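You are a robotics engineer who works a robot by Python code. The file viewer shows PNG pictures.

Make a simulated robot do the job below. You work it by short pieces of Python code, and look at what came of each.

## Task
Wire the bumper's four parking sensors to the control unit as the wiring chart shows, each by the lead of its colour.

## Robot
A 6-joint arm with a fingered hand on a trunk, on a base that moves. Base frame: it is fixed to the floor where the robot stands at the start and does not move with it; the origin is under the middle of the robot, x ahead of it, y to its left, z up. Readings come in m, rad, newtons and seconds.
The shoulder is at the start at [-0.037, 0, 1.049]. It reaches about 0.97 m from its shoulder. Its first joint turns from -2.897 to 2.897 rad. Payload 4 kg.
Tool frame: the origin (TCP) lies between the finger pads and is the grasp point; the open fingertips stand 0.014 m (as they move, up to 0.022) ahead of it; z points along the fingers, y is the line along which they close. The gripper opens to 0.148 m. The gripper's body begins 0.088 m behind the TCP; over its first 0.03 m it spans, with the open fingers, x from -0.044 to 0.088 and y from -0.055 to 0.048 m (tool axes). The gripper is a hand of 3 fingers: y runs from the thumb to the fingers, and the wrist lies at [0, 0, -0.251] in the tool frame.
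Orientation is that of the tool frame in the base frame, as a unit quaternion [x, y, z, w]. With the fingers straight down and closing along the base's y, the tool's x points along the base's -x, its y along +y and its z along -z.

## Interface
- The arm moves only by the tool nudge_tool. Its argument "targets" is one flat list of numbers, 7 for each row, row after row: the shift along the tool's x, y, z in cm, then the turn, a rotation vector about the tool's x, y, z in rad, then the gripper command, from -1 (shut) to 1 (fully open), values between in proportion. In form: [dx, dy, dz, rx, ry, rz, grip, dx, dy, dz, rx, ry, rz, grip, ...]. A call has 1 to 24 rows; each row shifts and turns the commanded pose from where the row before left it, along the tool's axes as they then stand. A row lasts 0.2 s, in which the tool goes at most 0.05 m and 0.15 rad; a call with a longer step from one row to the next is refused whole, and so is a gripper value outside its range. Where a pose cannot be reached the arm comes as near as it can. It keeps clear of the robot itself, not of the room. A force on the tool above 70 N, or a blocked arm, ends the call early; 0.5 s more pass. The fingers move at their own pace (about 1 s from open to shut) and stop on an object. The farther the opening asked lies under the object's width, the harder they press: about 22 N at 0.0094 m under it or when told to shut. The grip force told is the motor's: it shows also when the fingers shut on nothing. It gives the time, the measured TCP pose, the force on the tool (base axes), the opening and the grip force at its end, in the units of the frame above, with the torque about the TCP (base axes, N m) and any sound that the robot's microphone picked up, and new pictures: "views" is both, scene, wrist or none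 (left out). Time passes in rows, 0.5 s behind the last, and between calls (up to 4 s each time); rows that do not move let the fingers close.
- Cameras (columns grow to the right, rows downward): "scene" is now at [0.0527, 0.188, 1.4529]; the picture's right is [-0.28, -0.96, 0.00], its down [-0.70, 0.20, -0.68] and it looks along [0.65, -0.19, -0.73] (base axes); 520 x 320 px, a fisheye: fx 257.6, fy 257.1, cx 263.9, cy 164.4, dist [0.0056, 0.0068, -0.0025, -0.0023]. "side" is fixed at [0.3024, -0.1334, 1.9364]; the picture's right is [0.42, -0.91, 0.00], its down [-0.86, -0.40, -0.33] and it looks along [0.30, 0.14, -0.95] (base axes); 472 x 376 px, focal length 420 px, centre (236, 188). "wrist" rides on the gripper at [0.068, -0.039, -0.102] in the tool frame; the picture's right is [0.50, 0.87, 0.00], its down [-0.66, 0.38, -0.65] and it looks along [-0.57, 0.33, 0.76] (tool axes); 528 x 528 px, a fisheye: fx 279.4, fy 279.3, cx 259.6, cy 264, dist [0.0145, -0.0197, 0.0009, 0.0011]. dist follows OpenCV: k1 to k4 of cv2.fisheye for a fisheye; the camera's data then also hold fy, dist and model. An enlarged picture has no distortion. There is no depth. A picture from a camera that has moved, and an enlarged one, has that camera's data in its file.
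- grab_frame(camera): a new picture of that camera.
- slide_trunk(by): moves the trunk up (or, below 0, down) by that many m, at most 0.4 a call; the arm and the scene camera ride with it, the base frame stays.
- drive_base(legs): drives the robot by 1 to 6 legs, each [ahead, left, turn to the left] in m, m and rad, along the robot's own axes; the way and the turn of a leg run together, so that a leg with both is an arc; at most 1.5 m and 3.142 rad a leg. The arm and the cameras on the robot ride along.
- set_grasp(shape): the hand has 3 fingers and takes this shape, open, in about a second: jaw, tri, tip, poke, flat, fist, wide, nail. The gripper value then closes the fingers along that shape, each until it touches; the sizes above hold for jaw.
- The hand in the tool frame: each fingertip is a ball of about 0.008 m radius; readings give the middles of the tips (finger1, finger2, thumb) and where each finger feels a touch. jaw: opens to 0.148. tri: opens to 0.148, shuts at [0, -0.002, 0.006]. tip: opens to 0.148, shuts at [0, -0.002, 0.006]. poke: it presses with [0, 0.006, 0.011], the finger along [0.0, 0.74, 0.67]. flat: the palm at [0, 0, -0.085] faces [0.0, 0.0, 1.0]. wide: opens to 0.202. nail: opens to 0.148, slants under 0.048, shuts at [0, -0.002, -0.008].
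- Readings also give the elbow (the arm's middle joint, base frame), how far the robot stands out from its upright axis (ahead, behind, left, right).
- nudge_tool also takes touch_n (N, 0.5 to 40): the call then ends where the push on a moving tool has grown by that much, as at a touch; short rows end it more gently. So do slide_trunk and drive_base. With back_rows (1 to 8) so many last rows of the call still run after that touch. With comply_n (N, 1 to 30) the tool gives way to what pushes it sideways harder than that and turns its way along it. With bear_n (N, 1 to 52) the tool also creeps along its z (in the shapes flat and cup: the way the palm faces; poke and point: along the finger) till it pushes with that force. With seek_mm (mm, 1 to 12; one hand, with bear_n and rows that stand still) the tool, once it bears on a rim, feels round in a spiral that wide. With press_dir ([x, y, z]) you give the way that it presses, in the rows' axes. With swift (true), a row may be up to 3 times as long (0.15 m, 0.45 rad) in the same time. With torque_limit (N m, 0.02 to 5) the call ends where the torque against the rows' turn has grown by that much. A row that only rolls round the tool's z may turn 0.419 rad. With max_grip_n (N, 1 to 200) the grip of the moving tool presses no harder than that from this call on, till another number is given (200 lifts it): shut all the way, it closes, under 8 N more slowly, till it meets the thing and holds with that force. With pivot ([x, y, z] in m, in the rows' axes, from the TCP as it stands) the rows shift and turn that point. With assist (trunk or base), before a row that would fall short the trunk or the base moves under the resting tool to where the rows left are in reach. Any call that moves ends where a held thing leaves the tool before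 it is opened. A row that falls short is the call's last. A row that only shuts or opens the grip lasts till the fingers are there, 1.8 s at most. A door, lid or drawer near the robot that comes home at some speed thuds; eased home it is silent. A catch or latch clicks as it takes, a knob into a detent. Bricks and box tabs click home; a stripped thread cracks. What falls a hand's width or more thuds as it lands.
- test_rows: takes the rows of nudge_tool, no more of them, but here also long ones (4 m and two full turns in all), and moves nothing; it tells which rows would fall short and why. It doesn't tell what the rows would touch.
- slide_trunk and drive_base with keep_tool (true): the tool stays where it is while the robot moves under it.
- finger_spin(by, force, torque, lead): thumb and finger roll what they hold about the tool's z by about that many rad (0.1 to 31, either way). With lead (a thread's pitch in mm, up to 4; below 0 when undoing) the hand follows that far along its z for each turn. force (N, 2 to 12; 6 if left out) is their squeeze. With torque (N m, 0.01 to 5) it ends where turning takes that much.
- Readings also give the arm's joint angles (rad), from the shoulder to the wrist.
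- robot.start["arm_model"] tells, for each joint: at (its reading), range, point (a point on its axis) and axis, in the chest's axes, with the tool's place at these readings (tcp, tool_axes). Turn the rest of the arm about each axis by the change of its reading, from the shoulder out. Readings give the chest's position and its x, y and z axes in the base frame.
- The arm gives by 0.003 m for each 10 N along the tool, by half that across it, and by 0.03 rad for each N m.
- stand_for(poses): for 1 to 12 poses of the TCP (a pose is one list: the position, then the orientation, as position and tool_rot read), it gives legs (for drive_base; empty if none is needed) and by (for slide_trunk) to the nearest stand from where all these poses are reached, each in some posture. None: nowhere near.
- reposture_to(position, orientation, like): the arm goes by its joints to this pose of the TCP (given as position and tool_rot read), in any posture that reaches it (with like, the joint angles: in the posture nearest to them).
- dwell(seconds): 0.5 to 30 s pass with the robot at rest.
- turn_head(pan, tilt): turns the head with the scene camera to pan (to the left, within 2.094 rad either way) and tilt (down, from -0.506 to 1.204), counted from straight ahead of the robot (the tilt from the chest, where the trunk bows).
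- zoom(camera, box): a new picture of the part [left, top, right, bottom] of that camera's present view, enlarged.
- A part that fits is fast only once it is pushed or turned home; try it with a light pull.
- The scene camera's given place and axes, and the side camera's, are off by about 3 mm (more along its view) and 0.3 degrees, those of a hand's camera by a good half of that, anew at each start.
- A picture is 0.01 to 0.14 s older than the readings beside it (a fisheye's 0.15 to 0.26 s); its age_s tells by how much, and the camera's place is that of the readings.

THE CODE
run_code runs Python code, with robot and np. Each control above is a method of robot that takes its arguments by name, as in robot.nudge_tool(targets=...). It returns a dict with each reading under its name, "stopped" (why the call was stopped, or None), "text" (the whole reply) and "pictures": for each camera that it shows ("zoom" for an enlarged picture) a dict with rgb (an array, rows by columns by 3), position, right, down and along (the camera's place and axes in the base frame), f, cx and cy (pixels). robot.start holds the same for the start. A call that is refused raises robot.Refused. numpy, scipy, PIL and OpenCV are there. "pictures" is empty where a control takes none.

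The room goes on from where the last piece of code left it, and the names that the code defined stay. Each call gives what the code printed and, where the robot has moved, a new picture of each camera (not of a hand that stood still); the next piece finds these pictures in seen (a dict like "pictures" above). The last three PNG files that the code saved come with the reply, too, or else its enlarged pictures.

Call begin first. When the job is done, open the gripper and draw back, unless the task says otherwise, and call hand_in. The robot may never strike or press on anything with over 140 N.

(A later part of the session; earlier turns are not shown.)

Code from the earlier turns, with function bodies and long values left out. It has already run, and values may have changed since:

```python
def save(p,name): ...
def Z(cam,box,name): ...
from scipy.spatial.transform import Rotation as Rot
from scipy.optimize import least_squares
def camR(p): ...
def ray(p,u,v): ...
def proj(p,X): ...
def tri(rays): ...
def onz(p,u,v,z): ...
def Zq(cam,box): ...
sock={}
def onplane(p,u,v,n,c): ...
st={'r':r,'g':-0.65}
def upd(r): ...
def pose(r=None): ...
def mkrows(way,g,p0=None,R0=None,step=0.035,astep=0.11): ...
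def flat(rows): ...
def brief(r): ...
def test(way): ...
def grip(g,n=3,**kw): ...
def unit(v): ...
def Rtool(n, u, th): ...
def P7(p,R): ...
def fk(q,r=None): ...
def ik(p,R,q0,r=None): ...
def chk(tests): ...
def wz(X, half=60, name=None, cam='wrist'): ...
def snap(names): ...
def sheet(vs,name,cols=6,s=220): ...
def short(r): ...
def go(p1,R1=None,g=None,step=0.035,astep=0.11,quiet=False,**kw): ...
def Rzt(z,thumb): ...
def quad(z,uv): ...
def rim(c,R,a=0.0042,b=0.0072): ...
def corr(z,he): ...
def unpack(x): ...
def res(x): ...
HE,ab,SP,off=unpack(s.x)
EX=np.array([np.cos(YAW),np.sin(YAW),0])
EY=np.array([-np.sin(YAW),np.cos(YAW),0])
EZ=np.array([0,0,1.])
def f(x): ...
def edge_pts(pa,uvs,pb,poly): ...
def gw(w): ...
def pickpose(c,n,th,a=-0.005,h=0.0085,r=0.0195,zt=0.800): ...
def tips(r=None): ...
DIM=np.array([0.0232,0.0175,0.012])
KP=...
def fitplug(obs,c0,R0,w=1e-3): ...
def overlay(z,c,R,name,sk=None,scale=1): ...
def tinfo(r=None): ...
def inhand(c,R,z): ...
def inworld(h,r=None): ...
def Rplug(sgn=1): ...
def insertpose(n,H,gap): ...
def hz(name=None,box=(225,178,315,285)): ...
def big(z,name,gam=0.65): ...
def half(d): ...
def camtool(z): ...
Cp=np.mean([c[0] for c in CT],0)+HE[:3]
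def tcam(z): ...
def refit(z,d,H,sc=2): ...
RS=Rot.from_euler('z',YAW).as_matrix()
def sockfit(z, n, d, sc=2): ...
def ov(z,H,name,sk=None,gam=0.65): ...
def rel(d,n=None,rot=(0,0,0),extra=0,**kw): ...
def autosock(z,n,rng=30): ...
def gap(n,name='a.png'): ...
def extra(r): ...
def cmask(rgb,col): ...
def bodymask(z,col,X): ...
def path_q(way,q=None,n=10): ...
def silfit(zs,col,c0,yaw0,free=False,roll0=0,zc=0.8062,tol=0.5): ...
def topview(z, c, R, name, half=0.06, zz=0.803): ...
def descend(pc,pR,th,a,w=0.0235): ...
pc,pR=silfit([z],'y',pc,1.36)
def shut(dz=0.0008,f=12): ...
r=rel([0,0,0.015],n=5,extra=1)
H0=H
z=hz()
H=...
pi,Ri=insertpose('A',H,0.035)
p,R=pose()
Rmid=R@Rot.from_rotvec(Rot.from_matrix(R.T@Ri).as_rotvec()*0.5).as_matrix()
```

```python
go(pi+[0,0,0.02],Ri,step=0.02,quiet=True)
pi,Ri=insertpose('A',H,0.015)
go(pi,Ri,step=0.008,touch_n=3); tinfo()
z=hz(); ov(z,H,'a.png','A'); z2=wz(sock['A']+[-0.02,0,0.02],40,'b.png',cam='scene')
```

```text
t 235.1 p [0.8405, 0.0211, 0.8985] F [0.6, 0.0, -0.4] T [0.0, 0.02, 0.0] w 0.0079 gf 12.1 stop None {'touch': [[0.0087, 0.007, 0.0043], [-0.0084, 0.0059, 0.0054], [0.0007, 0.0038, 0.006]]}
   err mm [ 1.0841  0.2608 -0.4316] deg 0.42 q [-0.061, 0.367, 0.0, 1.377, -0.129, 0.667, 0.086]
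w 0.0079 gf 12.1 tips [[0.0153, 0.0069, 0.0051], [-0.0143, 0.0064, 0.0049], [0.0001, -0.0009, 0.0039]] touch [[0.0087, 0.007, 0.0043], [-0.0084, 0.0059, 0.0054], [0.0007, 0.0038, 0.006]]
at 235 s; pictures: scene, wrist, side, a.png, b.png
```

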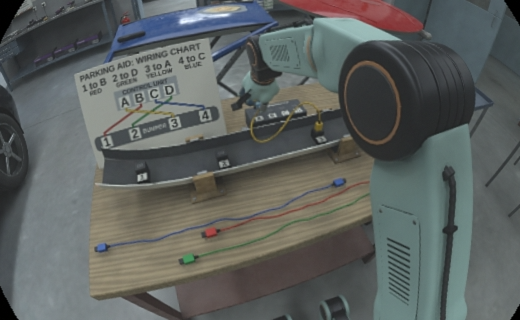

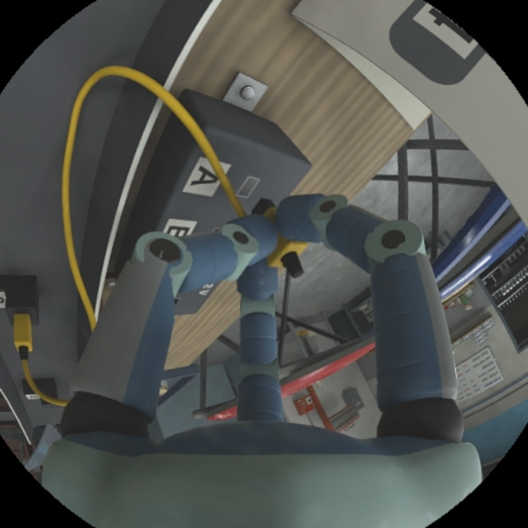

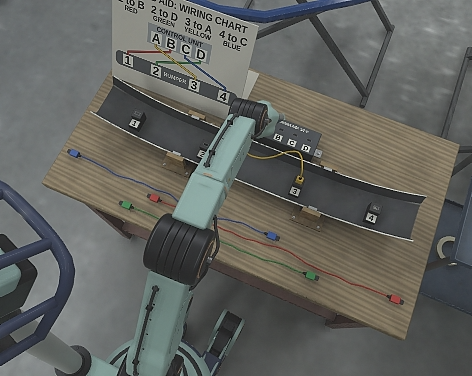

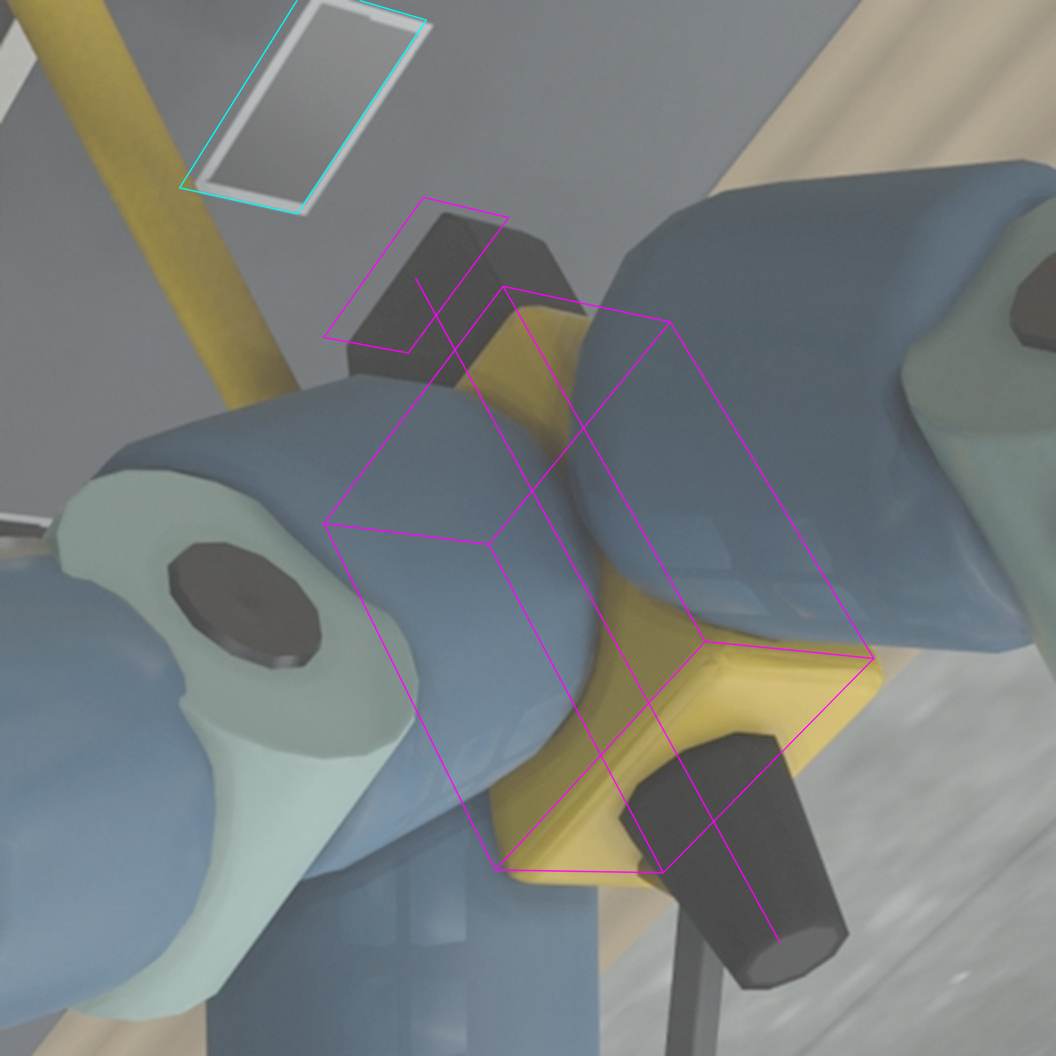

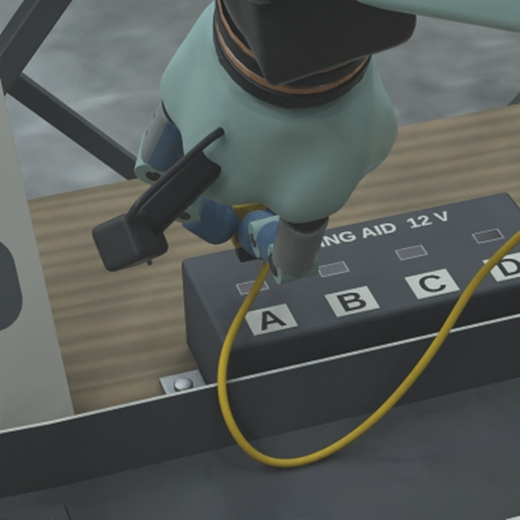

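```python
H=refit(z,dict(frt=(521,302),rlt=(505,887),rrt=(718,652),rrb=(888,667),nrt=(442,212),nrb=(543,240),nlt=(345,346),boot=(795,955)),H)
c,Rp=inworld(H); print('tip-sock',(c+Rp@KP['tip']-sock['A'])*1000, Rot.from_matrix(Rp@Rplug().T).as_rotvec(degrees=True))
yw=corr(z,HE); o1,a1=ray(yw,265/2,400/2); _,b1=ray(yw,55/2,0); nn=np.cross(a1,b1)
# shift of the scene camera from socket B
sh=np.array([333,269])-proj(z2,sock['B']); print(sh)
for uv in [(264,266),(255,283),(245,302),(235,324),(226,355)]:
    X=onplane(z2,*(np.array(uv)-sh),nn,nn@o1); print(((X-sock['A'])*1000).round(1))
print('tips',((tips()-sock['A'])*1000).round(1))
```

```text
res [ 0.6 -0.8  2.2 -3.  -0.5  0.4  0.4  2.8  2.3  0.7 -5.3 -2.8  1.5  3.4 -1.9 -0.   2.2  0.4 -0. ] 
H [0.0004 0.0093 0.0124] tip [ 0.0019 -0.0012  0.0324] drot [-0.4802  1.5     0.2132] theta 62.0762716502588
touch in plug [array([-5.5, -8.6,  5.8]), array([-5.1,  8.5,  6.3]), array([-3.1, -0.4,  7.9])]
tip-sock [ 2.5802  0.2282 15.2639] [ 0.1803 -1.3341  0.3139]
[0.7549 3.5594]
[-13.9  -2.   21.3]
[-23.    5.1  19.5]
[-32.9  12.9  17.5]
[-42.8  20.7  13.9]
[-52.2  28.    4.7]
tips [[ -4.1  15.1  42.2]
 [ -3.7 -14.4  44. ]
 [-11.   -0.5  40.4]]
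at 235 s; pictures: none, as the robot has not moved
```

```python
r=rel([-0.0026,-0.0002,-0.012],n=6,extra=1,touch_n=3); brief(r)
d,z=gap('A'); z2=wz(sock['A']+[-0.02,0,0.02],30,'b.png',cam='scene')
```

```text
t 236.6 p [0.8389, 0.0202, 0.8884] F [-0.1, -0.5, 0.1] T [0.0, -0.03, 0.0] w 0.0079 gf 11.9 stop None {'touch': [[0.0103, 0.0068, 0.0054], [-0.0083, 0.0054, 0.0049], [0.0009, 0.0033, 0.0063]]}
sock shift [ 0.68 -0.1   0.79] [ 0.1  0.1 -0.3 -0.2  1.  -0.1  1.1]
tip-sock [ 0.3  -0.57  4.37] [ 0.2 -1.3  0.3]
at 237 s; pictures: scene, wrist, side, a.png, b.png
```

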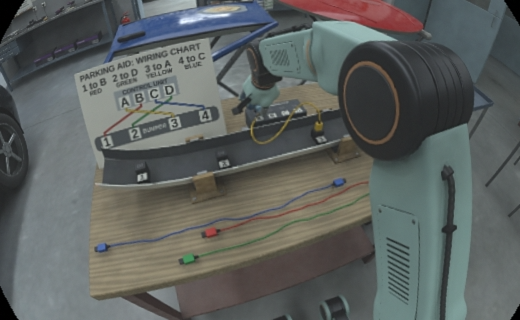

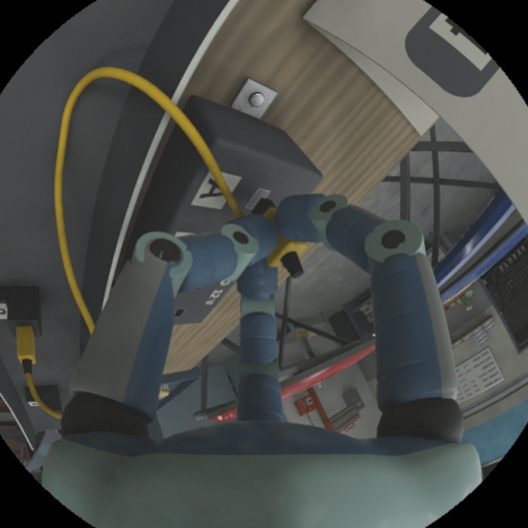

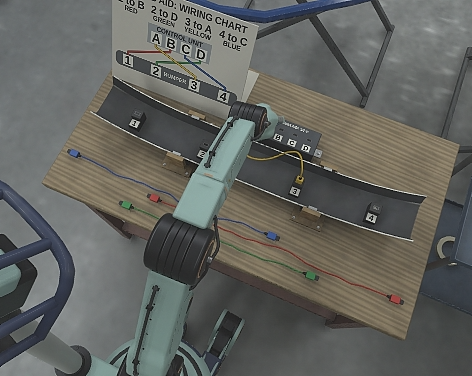

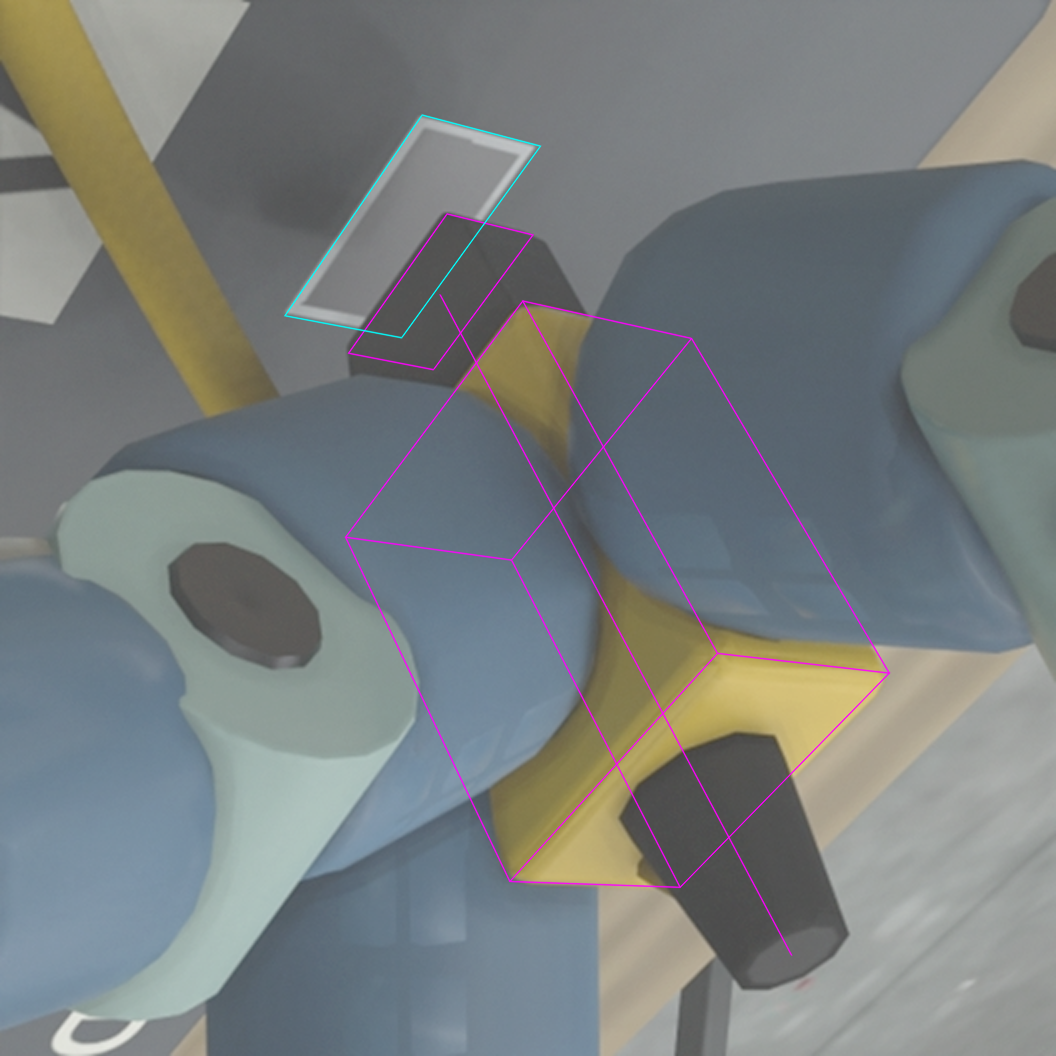

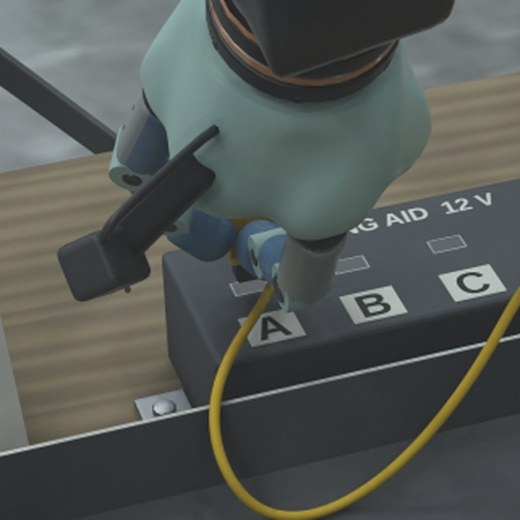

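```python
r=rel([-d[0],-d[1],0.0015-d[2]],extra=1)
d,z=gap('A','a.png')
r=rel([-d[0]*0.7,-d[1]*0.7,0])
r=rel([0,0,-0.006],n=8,touch_n=3); brief(r)
d,z=gap('A','b.png')
```

```text
sock shift [-0.42 -0.16 -0.37] [-0.  -0.   0.2  0.1 -0.6 -0.2 -0.5]
tip-sock [-0.3   0.89  3.53] [ 0.2 -1.3  0.3]
t 239.5 p [0.838, 0.0217, 0.883] F [0.1, -0.1, 0.5] T [0.0, -0.04, -0.03] w 0.008 gf 11.7 stop stopped in row 7: the force on the tool changed by as much as was asked; the commanded pose now lies on the row's line, as far along as the tool got {'touch': [[0.0093, 0.0077, 0.0047], [-0.0083, 0.0061, 0.0047], [-0.0003, 0.005, 0.0061]]}
sock shift [1.12 0.85 0.76] [ 0.1  0.  -0.5 -0.   1.6  1.2  1.1]
tip-sock [-0.96 -0.02 -0.96] [ 0.2 -1.5  0.3]
at 239 s; pictures: scene, wrist, side, a.png, b.png
```

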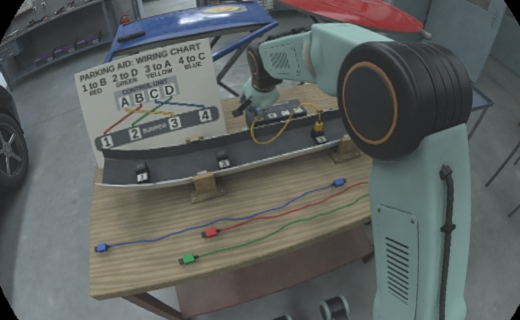

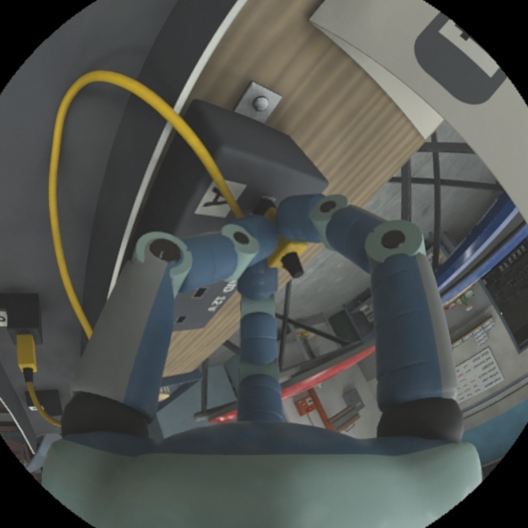

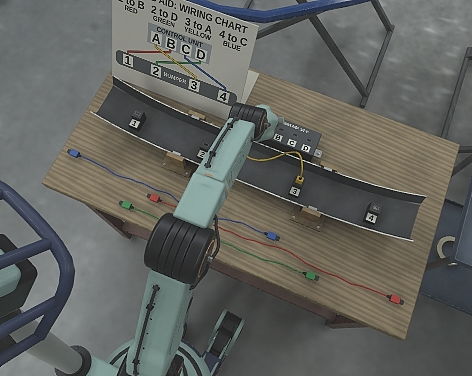

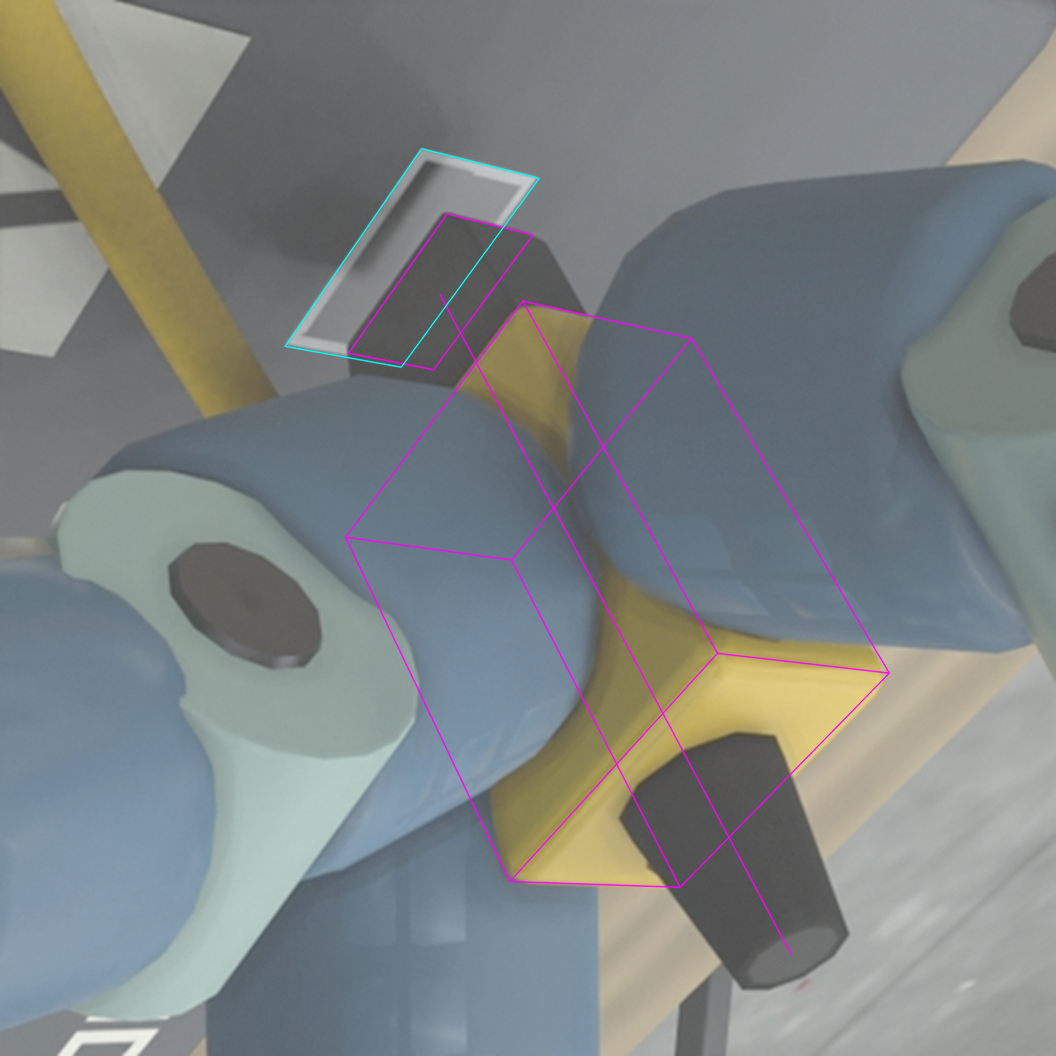

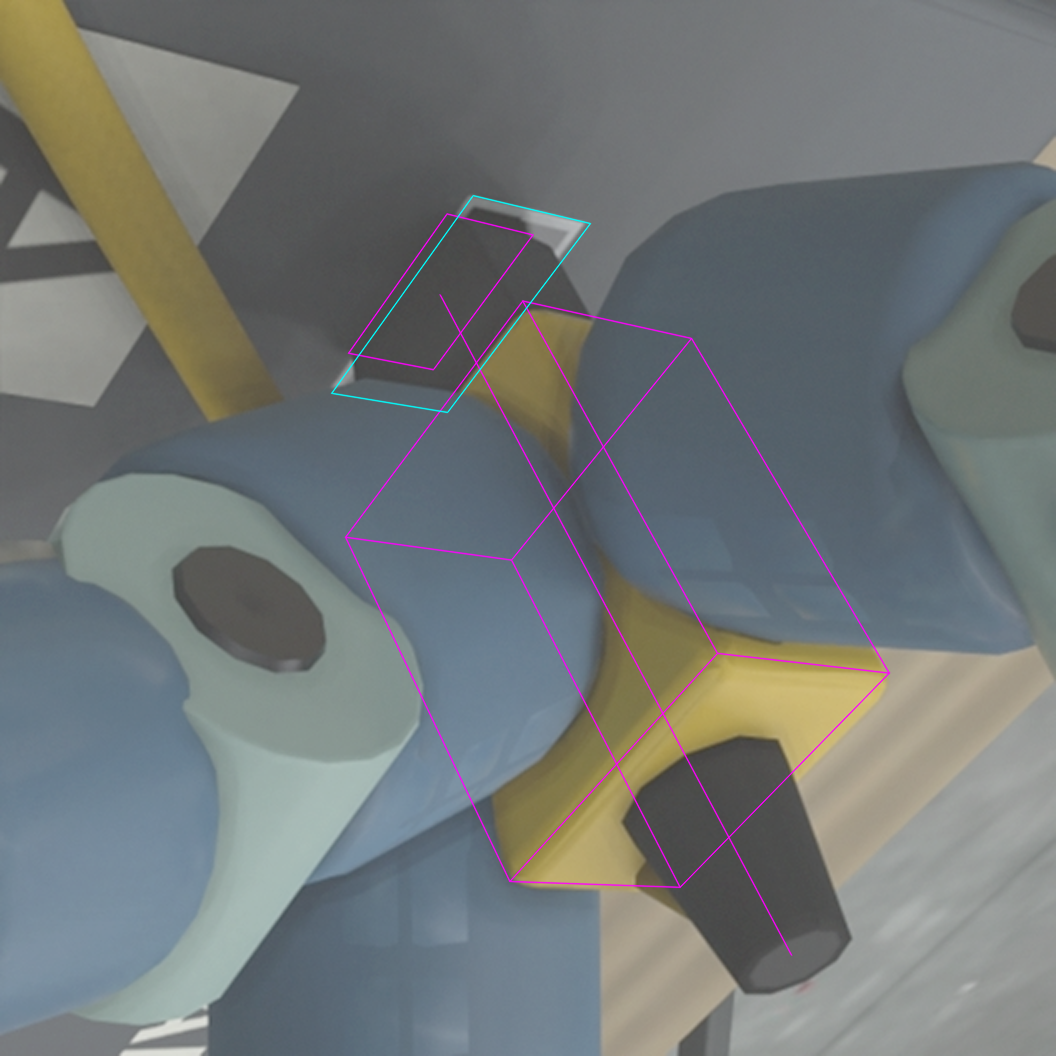

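```python
def onrim(d):
    p,R=pose(); c,Rp=inworld(H); los=unit(c+Rp@KP['tip']-(p+R@Cp)); e=d-los*d[2]/los[2]; print('if at the rim plane:',(e*1000).round(2)); return e
e=onrim(d)
r=rel([0,0,0.0015],n=1); r=rel([0.0016,-0.0005,0],n=1,extra=1)
r=rel([0,0,-0.006],n=8,touch_n=3); brief(r)
d,z=gap('A','b.png'); e=onrim(d)
```

```text
if at the rim plane: [-1.98  0.66  0.  ]
t 242.7 p [0.8383, 0.0208, 0.8789] F [-0.4, 0.2, 0.0] T [-0.02, 0.0, -0.02] w 0.008 gf 11.7 stop stopped in row 7: the force on the tool changed by as much as was asked; the commanded pose now lies on the row's line, as far along as the tool got {'touch': [[0.0106, 0.0078, 0.0051], [-0.0077, 0.0063, 0.0046], [0.0003, 0.0046, 0.0062]]}
sock shift [-0.4   0.54 -0.83] [-0.1 -0.1  0.1  0.3 -0.6  0.8 -1.2]
tip-sock [ 0.86 -0.61 -3.46] [ 0.2 -1.5  0.3]
if at the rim plane: [-2.82  1.84  0.  ]
at 243 s; pictures: scene, wrist, side, b.png
```

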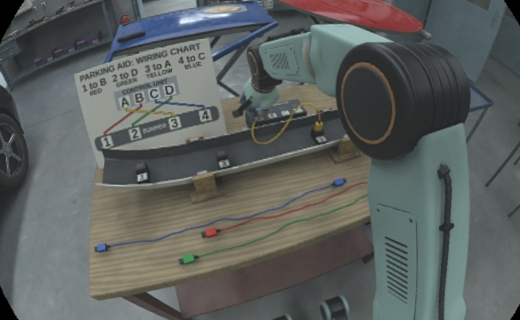

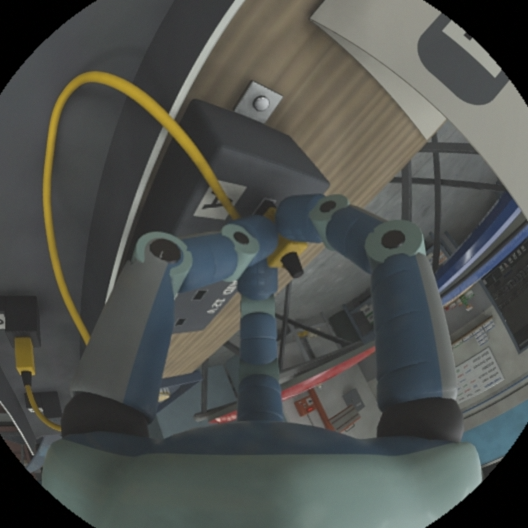

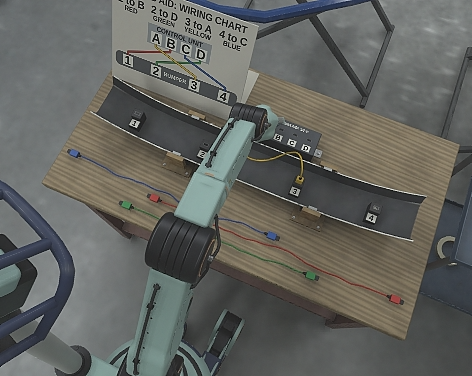

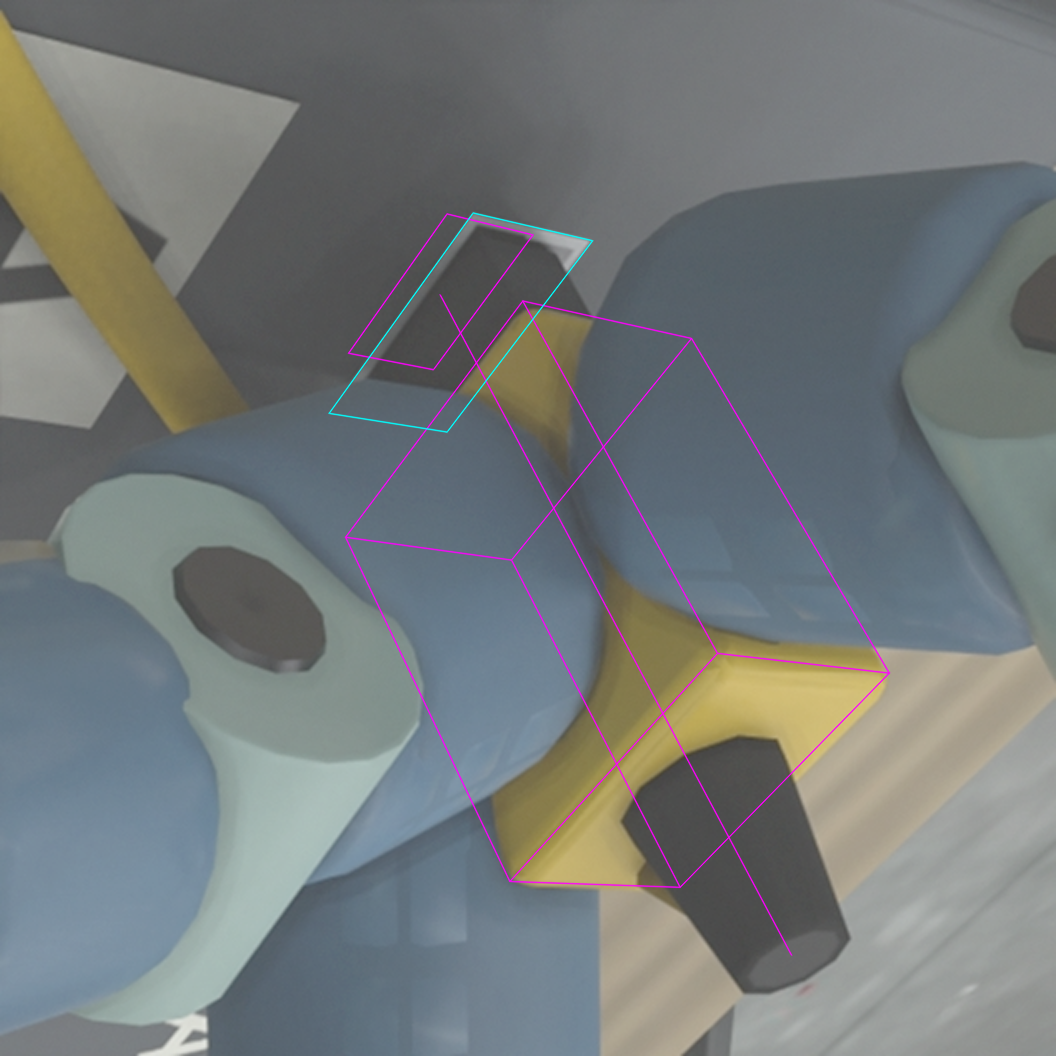

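```python
def push(nmax=12,fmax=16):
    for i in range(nmax):
        r=rel([0,0,-0.002],n=2,extra=2); F=np.array(r['mean force'])
        print(r['position'],F,r['width'],r['stopped'],extra(r))
        if r['stopped'] or F[2]>fmax or extra(r): break
        lat=np.clip(F[:2],-4,4)*(np.abs(F[:2])>2.0)
        if lat.any(): rel([lat[0]*0.00015,lat[1]*0.00015,0],n=1)
    return r
r=push()
z=hz(); ov(z,H,'b.png','A'); z2=wz(sock['A']+[-0.02,0,0.02],30,'c.png',cam='scene'); tinfo()
```

```text
[0.8376, 0.0191, 0.8803] [-0.43  0.08  3.2 ] 0.008 None {}
[0.8385, 0.0209, 0.8779] [-0.68  0.27  4.32] 0.008 None {}
[0.8381, 0.0208, 0.8775] [-0.39 -0.21  4.76] 0.008 None {}
[0.8373, 0.0195, 0.8755] [-1.26 -0.53  7.72] 0.0081 None {}
[0.8382, 0.0195, 0.8747] [-1.68 -0.05 10.29] 0.0084 None {}
[0.8381, 0.0203, 0.8747] [-2.3  -0.29 11.24] 0.0085 None {}
[0.8373, 0.0206, 0.8717] [-2.3   0.26 10.64] 0.0084 None {}
[0.8363, 0.0208, 0.8677] [-2.73 -1.29  8.33] 0.0076 None {}
[0.8361, 0.0204, 0.8678] [-1.96  0.16 11.34] 0.0067 None {}
[0.8362, 0.0204, 0.8665] [-3.24 -1.12 13.59] 0.0068 None {}
[0.8357, 0.0203, 0.8662] [-1.87  0.59 15.96] 0.0066 None {}
[0.8346, 0.0189, 0.8657] [-2.91  0.49 20.97] 0.0065 None {}
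w 0.0065 gf 12.2 tips [[0.013, 0.0056, 0.0043], [-0.0131, 0.0044, 0.0034], [-0.0002, 0.0043, 0.0002]] touch [[0.0108, 0.0044, 0.0112], [-0.0091, 0.0069, 0.01], None]
at 256 s; pictures: scene, wrist, side, b.png, c.png
```

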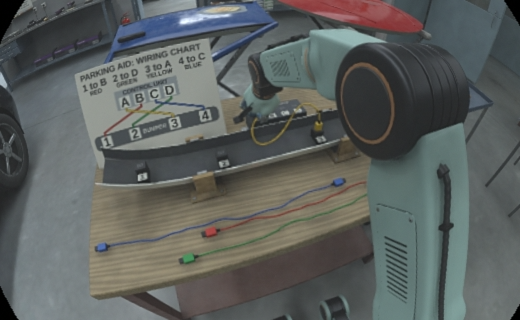

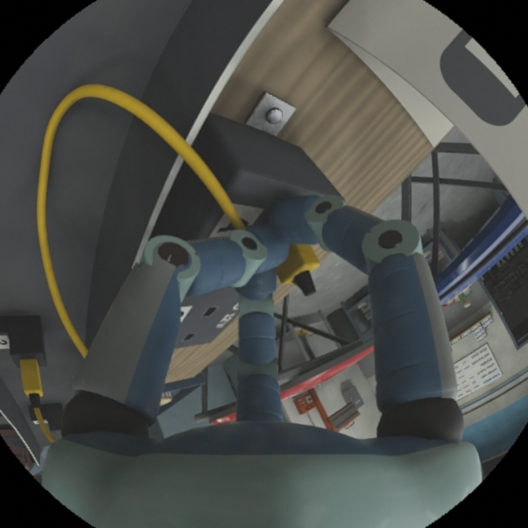

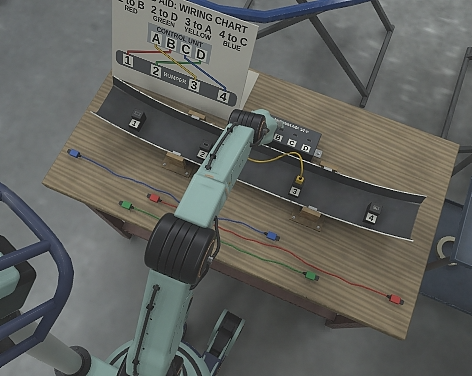

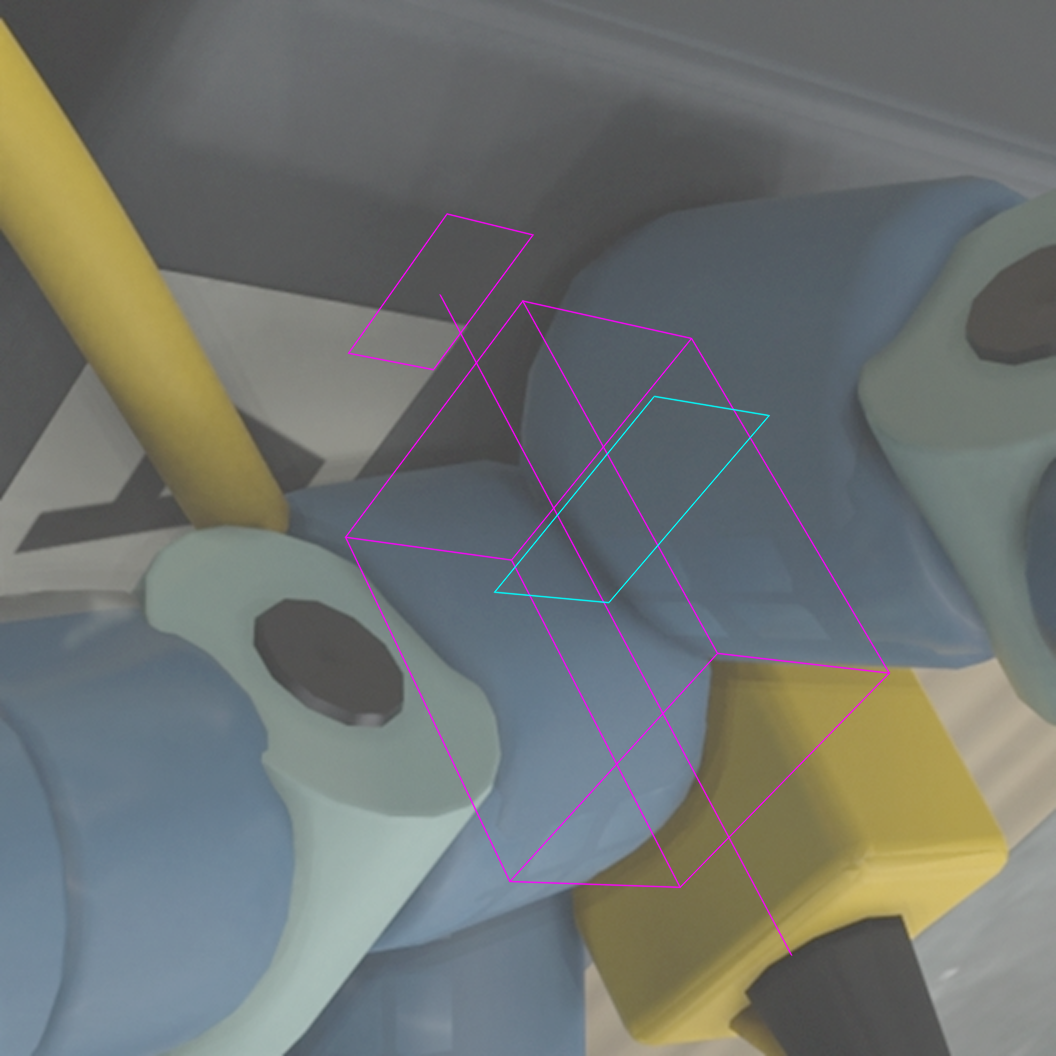

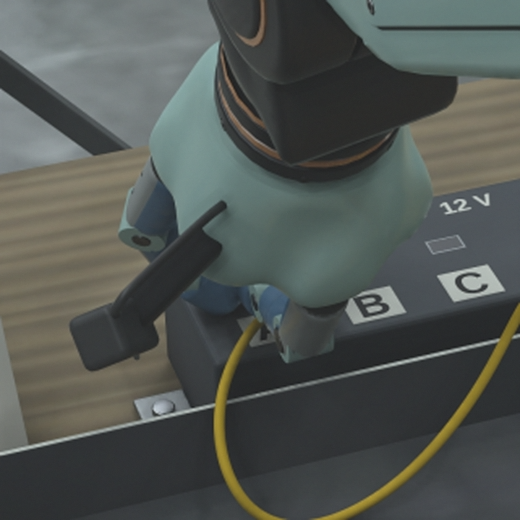

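```python
for i in range(8):
    r=rel([0.0003,0,0.002],n=1,extra=2); print(r['position'],r['mean force'],r['width'],extra(r))
    if r['mean force'][2]<3.5: break
p,R=pose(); d1=list(R.T@np.array([0,0,0.003])*100)
g=gw(0.024); st['g']=g
r=upd(robot.nudge_tool(targets=d1+[0,0,0,g]+d1+[0,0,0,g]+d1+[0,0,0,g]+[0,0,0,0,0,0,g]*2)); brief(r); print(extra(r))
p,R=pose()
r=go(p+[-0.02,0,0.02],R,step=0.006,touch_n=4,g=gw(0.032))
r=go(p+[-0.035,0,0.035],R,step=0.008,touch_n=4,g=-0.1)
z=wz(sock['A']+[0,0,0.012],45); big(z,'a.png'); z2=wz(sock['A']+[-0.0,0,0.02],22,'c.png',cam='scene')
```

```text
[0.835, 0.0189, 0.8659] [-3.91, 1.0, 16.79] 0.0063 {}
[0.8351, 0.0191, 0.866] [-2.38, -1.08, 12.96] 0.0062 {}
[0.8344, 0.0208, 0.8676] [-3.52, -1.73, 9.55] 0.0063 {}
[0.837, 0.0196, 0.8676] [-3.78, -0.83, 5.61] 0.0062 {}
[0.8369, 0.0196, 0.8677] [-3.26, -1.19, 3.5] 0.0062 {}
[0.8373, 0.0196, 0.868] [-4.37, -1.22, 2.61] 0.0062 {}
t 262.0 p [0.8385, 0.0207, 0.8774] F [-1.9, -0.2, 1.8] T [0.01, 0.02, -0.01] w 0.0256 gf 2.7 stop None {'touch': [None, [-0.0103, 0.0073, 0.0057], None]}
{}
t 263.6 p [0.8184, 0.0224, 0.8974] F [0.3, -0.1, 0.0] T [0.0, -0.05, 0.04] w 0.0322 gf 0.1 stop None {}
   err mm [-0.1  1.7  0. ] deg 0.15 q [-0.065, 0.312, 0.0, 1.475, -0.14, 0.623, 0.098]
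t 265.1 p [0.8028, 0.0185, 0.913] F [0.3, -0.2, -0.1] T [-0.01, -0.04, -0.03] w 0.0664 gf 0.0 stop None {}
   err mm [-0.7 -2.2  0.6] deg 0.15 q [-0.063, 0.258, 0.0, 1.52, -0.134, 0.634, 0.093]
at 265 s; pictures: scene, wrist, side, a.png, c.png
```

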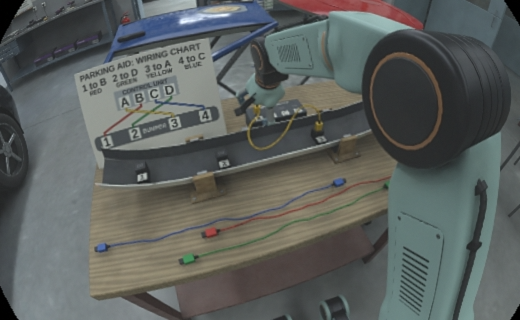

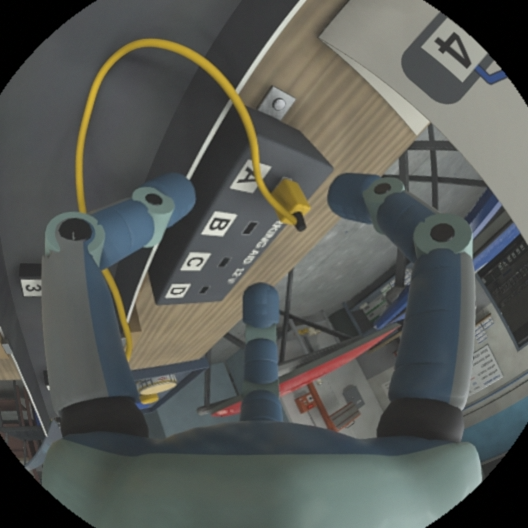

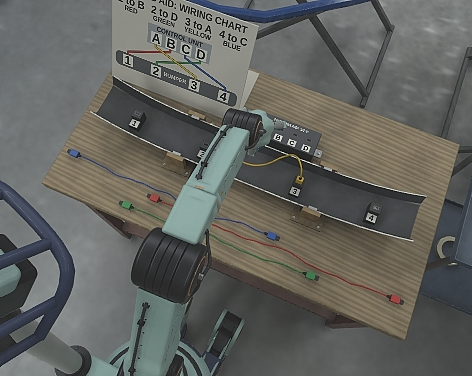

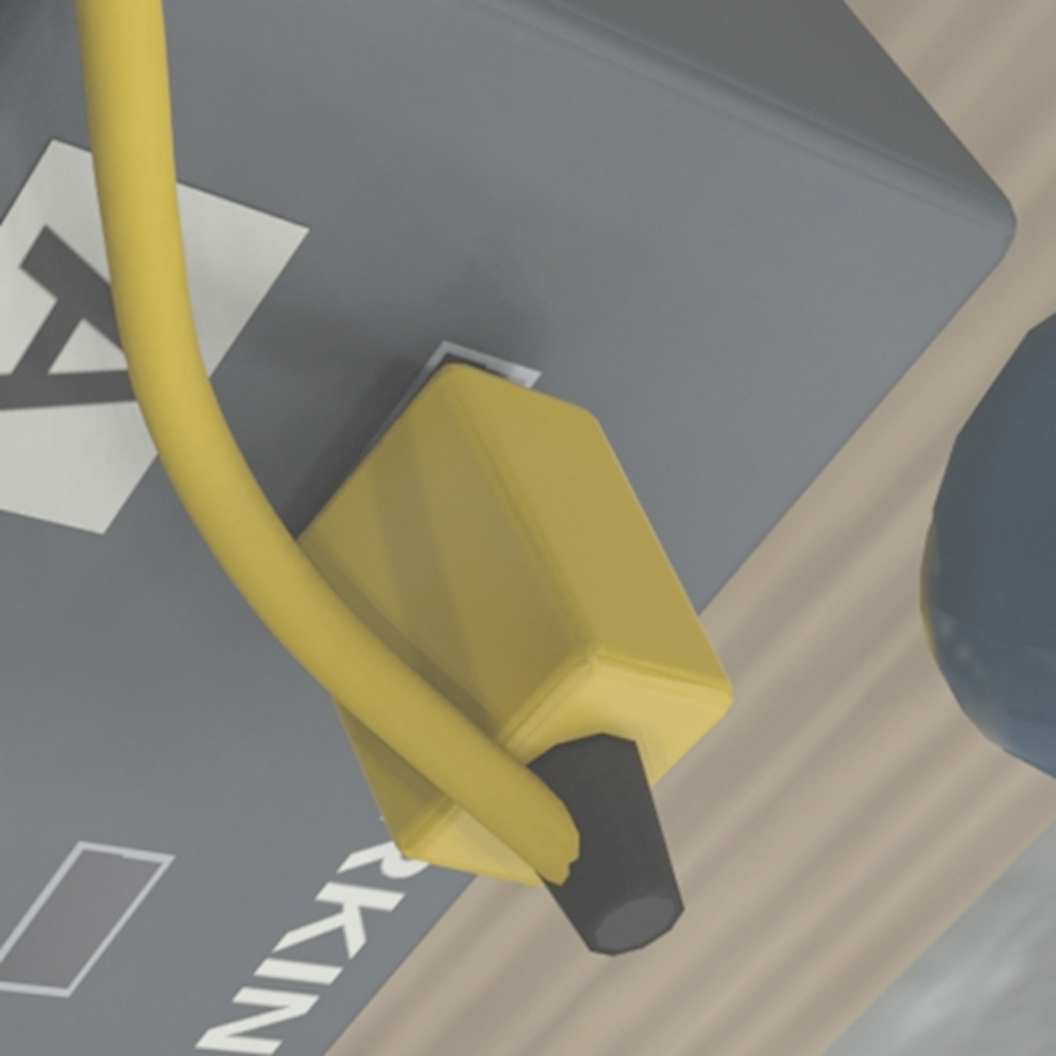

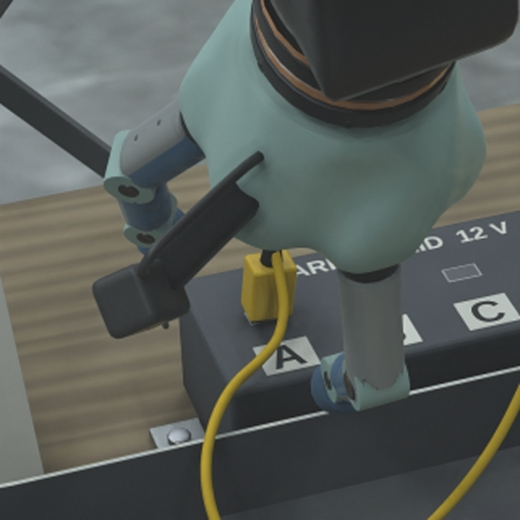

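```python
def seated(z,n,d,sc=2):
    y=corr(z,HE)
    # rim corners and plug corners in one picture: common shift + proud height
    def f(x):
        c=sock[n]+x[:3]+EZ*(DIM[0]/2+x[3]); o=[]; Q=rim(sock[n]+x[:3],RS,*ab)
        for k,uv in d.items(): o+=list(proj(y,Q[k] if isinstance(k,int) else c+Rplug()@KP[k])-np.array(uv)/sc)
        return np.r_[o,x[:3]/0.0007]
    s=least_squares(f,np.zeros(4),x_scale=1e-3); print('proud mm',round(s.x[3]*1000,2),s.fun.round(1))
seated(z,'A',{3:(443,340),0:(542,372),'frt':(449,358),'frb':(594,408),'rrt':(593,654),'rrb':(738,692),'rlt':(403,858)})
Rs=Rtool(-EZ,-EX,66)
def shoulderpose(n,h): return sock[n]+EZ*(0.0232+0.008+h)-Rs@np.array([0,0.0068,0.005])
go(shoulderpose('A',0.035)+[-0.012,0,0],Rs,g=gw(0.014),step=0.01,touch_n=3,quiet=True)
go(shoulderpose('A',0.025),Rs,step=0.006,touch_n=3,quiet=True)
r=go(shoulderpose('A',0.008),Rs,step=0.004,touch_n=3)
z=hz(box=(215,160,335,300)); 
c=sock['A']+EZ*(DIM[0]/2+0.0035); ov(z,inhand(c,Rplug(),z),'a.png','A'); print(((tips()-sock['A'])*1000).round(1))
```

```text
proud mm 2.95 [-11.2   7.3 -10.9   7.2  -6.5   2.  -10.   -1.   13.   -7.6   9.6  -9.6  14.5   2.1  -2.7  -5.    1.2]
t 269.0 p [0.8462, 0.0232, 0.8956] F [-1.0, -0.6, -0.1] T [-0.01, -0.02, 0.0] w 0.0138 gf 0.1 stop None {}
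   err mm [1.8371 1.9672 0.3641] deg 0.6 q [-0.038, 0.433, 0.0, 1.239, -0.017, 0.817, 0.014]
[[  3.1  14.9  39.8]
 [  3.  -11.5  38.4]
 [-18.5   1.3  29.3]]
at 269 s; pictures: scene, wrist, side, a.png
```

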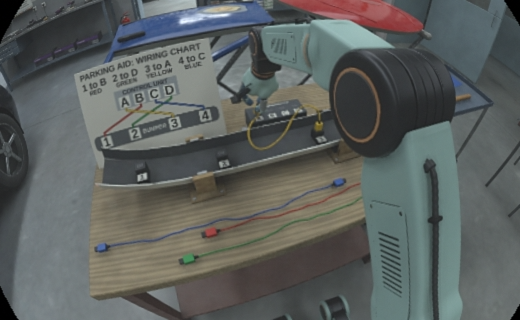

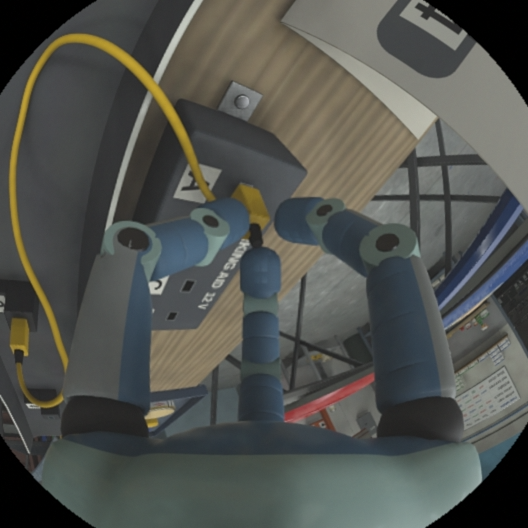

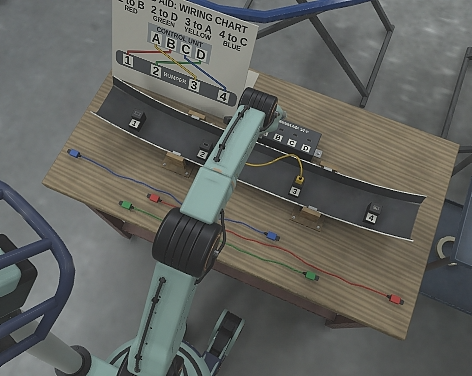

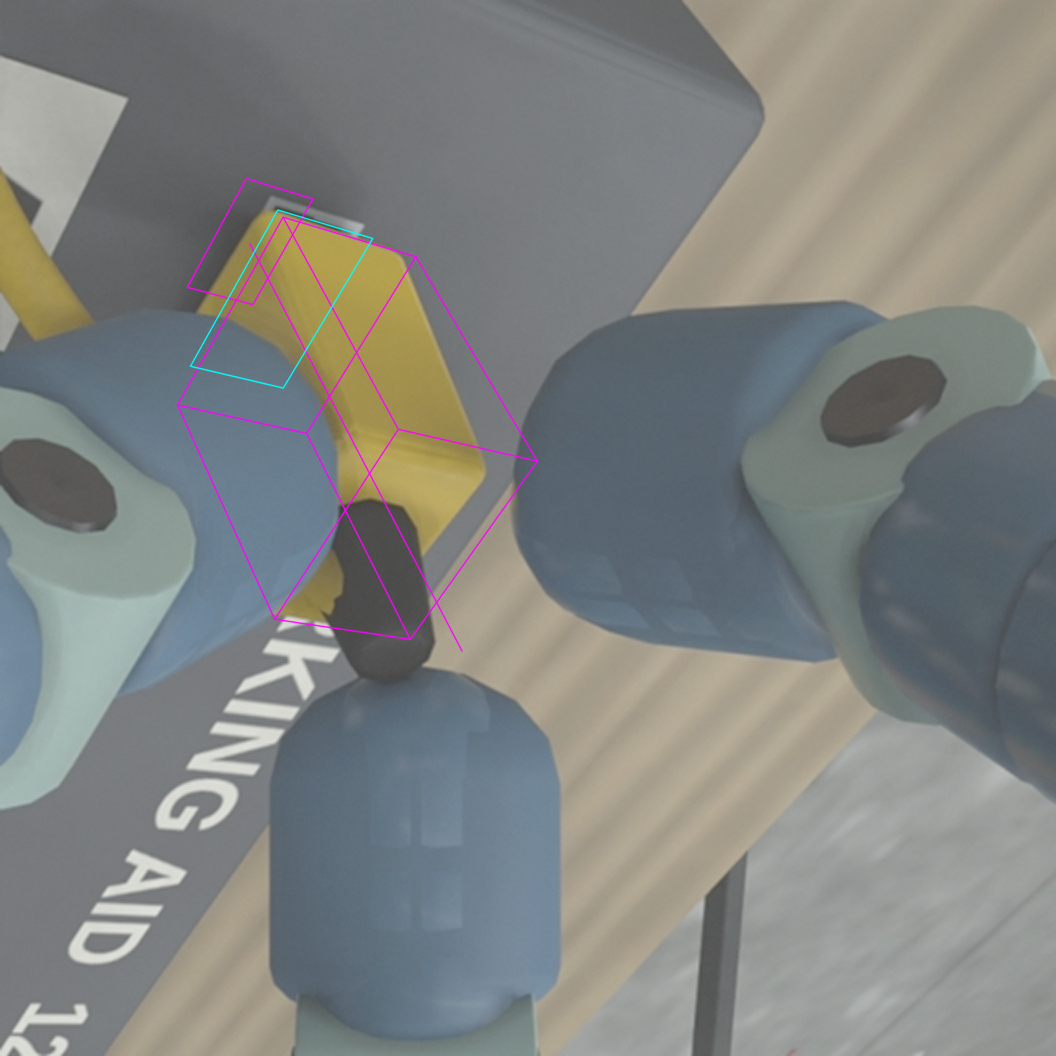

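```python
y=tcam(z); h0=inhand(c,Rplug(),z)
def fitin(z,n,d,sc=2):
    y=tcam(z)
    def f(x):
        R=Rot.from_rotvec(x[4:7]).as_matrix()@Rplug(); s0=sock[n]+x[:3]; c=s0+x[7]*EX+x[8]*EY-R[:,0]*(DIM[0]/2+x[3]); o=[]; Q=rim(s0,RS,*ab)
        for k,uv in d.items(): o+=list(proj(y,z['tR'].T@((Q[k] if isinstance(k,int) else c+R@KP[k])-z['tp']))-np.array(uv)/sc)
        return np.r_[o,x[:3]/0.0005,x[7:9]/0.0002]
    s=least_squares(f,np.zeros(9),x_scale=[1e-3]*4+[0.05]*3+[1e-3]*2); x=s.x
    print('shift',(x[:3]*1000).round(1),'proud',round(x[3]*1000,1),'tilt',np.degrees(x[4:7]).round(1),s.fun.round(1))
    R=Rot.from_rotvec(x[4:7]).as_matrix()@Rplug(); return sock[n]+x[:3]+x[7]*EX+x[8]*EY-R[:,0]*(DIM[0]/2+x[3]),R
c,Rp=fitin(z,'A',{3:(270,196),0:(366,224),'frt':(266,207),'frb':(406,253),'rrt':(353,440),'rrb':(491,466),'boot':(395,655)})
ov(z,inhand(c,Rp,z),'a.png','A'); print(((tips()-c)@Rp*1000).round(1))
z2=wz(sock['A']+[-0.0,0,0.02],22,'c.png',cam='scene')
```

```text
shift [-0.3  0.2 -1.2] proud 2.7 tilt [ 5.2 -3.1  0.7] [ 0.2  0.3 -0.3  0.8  0.8 -0.5 -0.9 -1.4 -2.2 -2.6  1.2  2.8  1.5  1.3 -0.5  0.4 -2.4  0.2 -1.1]
[[-24.9 -18.3  -6.2]
 [-25.9   8.1  -5.1]
 [-16.8  -4.8  16.4]]
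at 269 s; pictures: a.png, c.png
```

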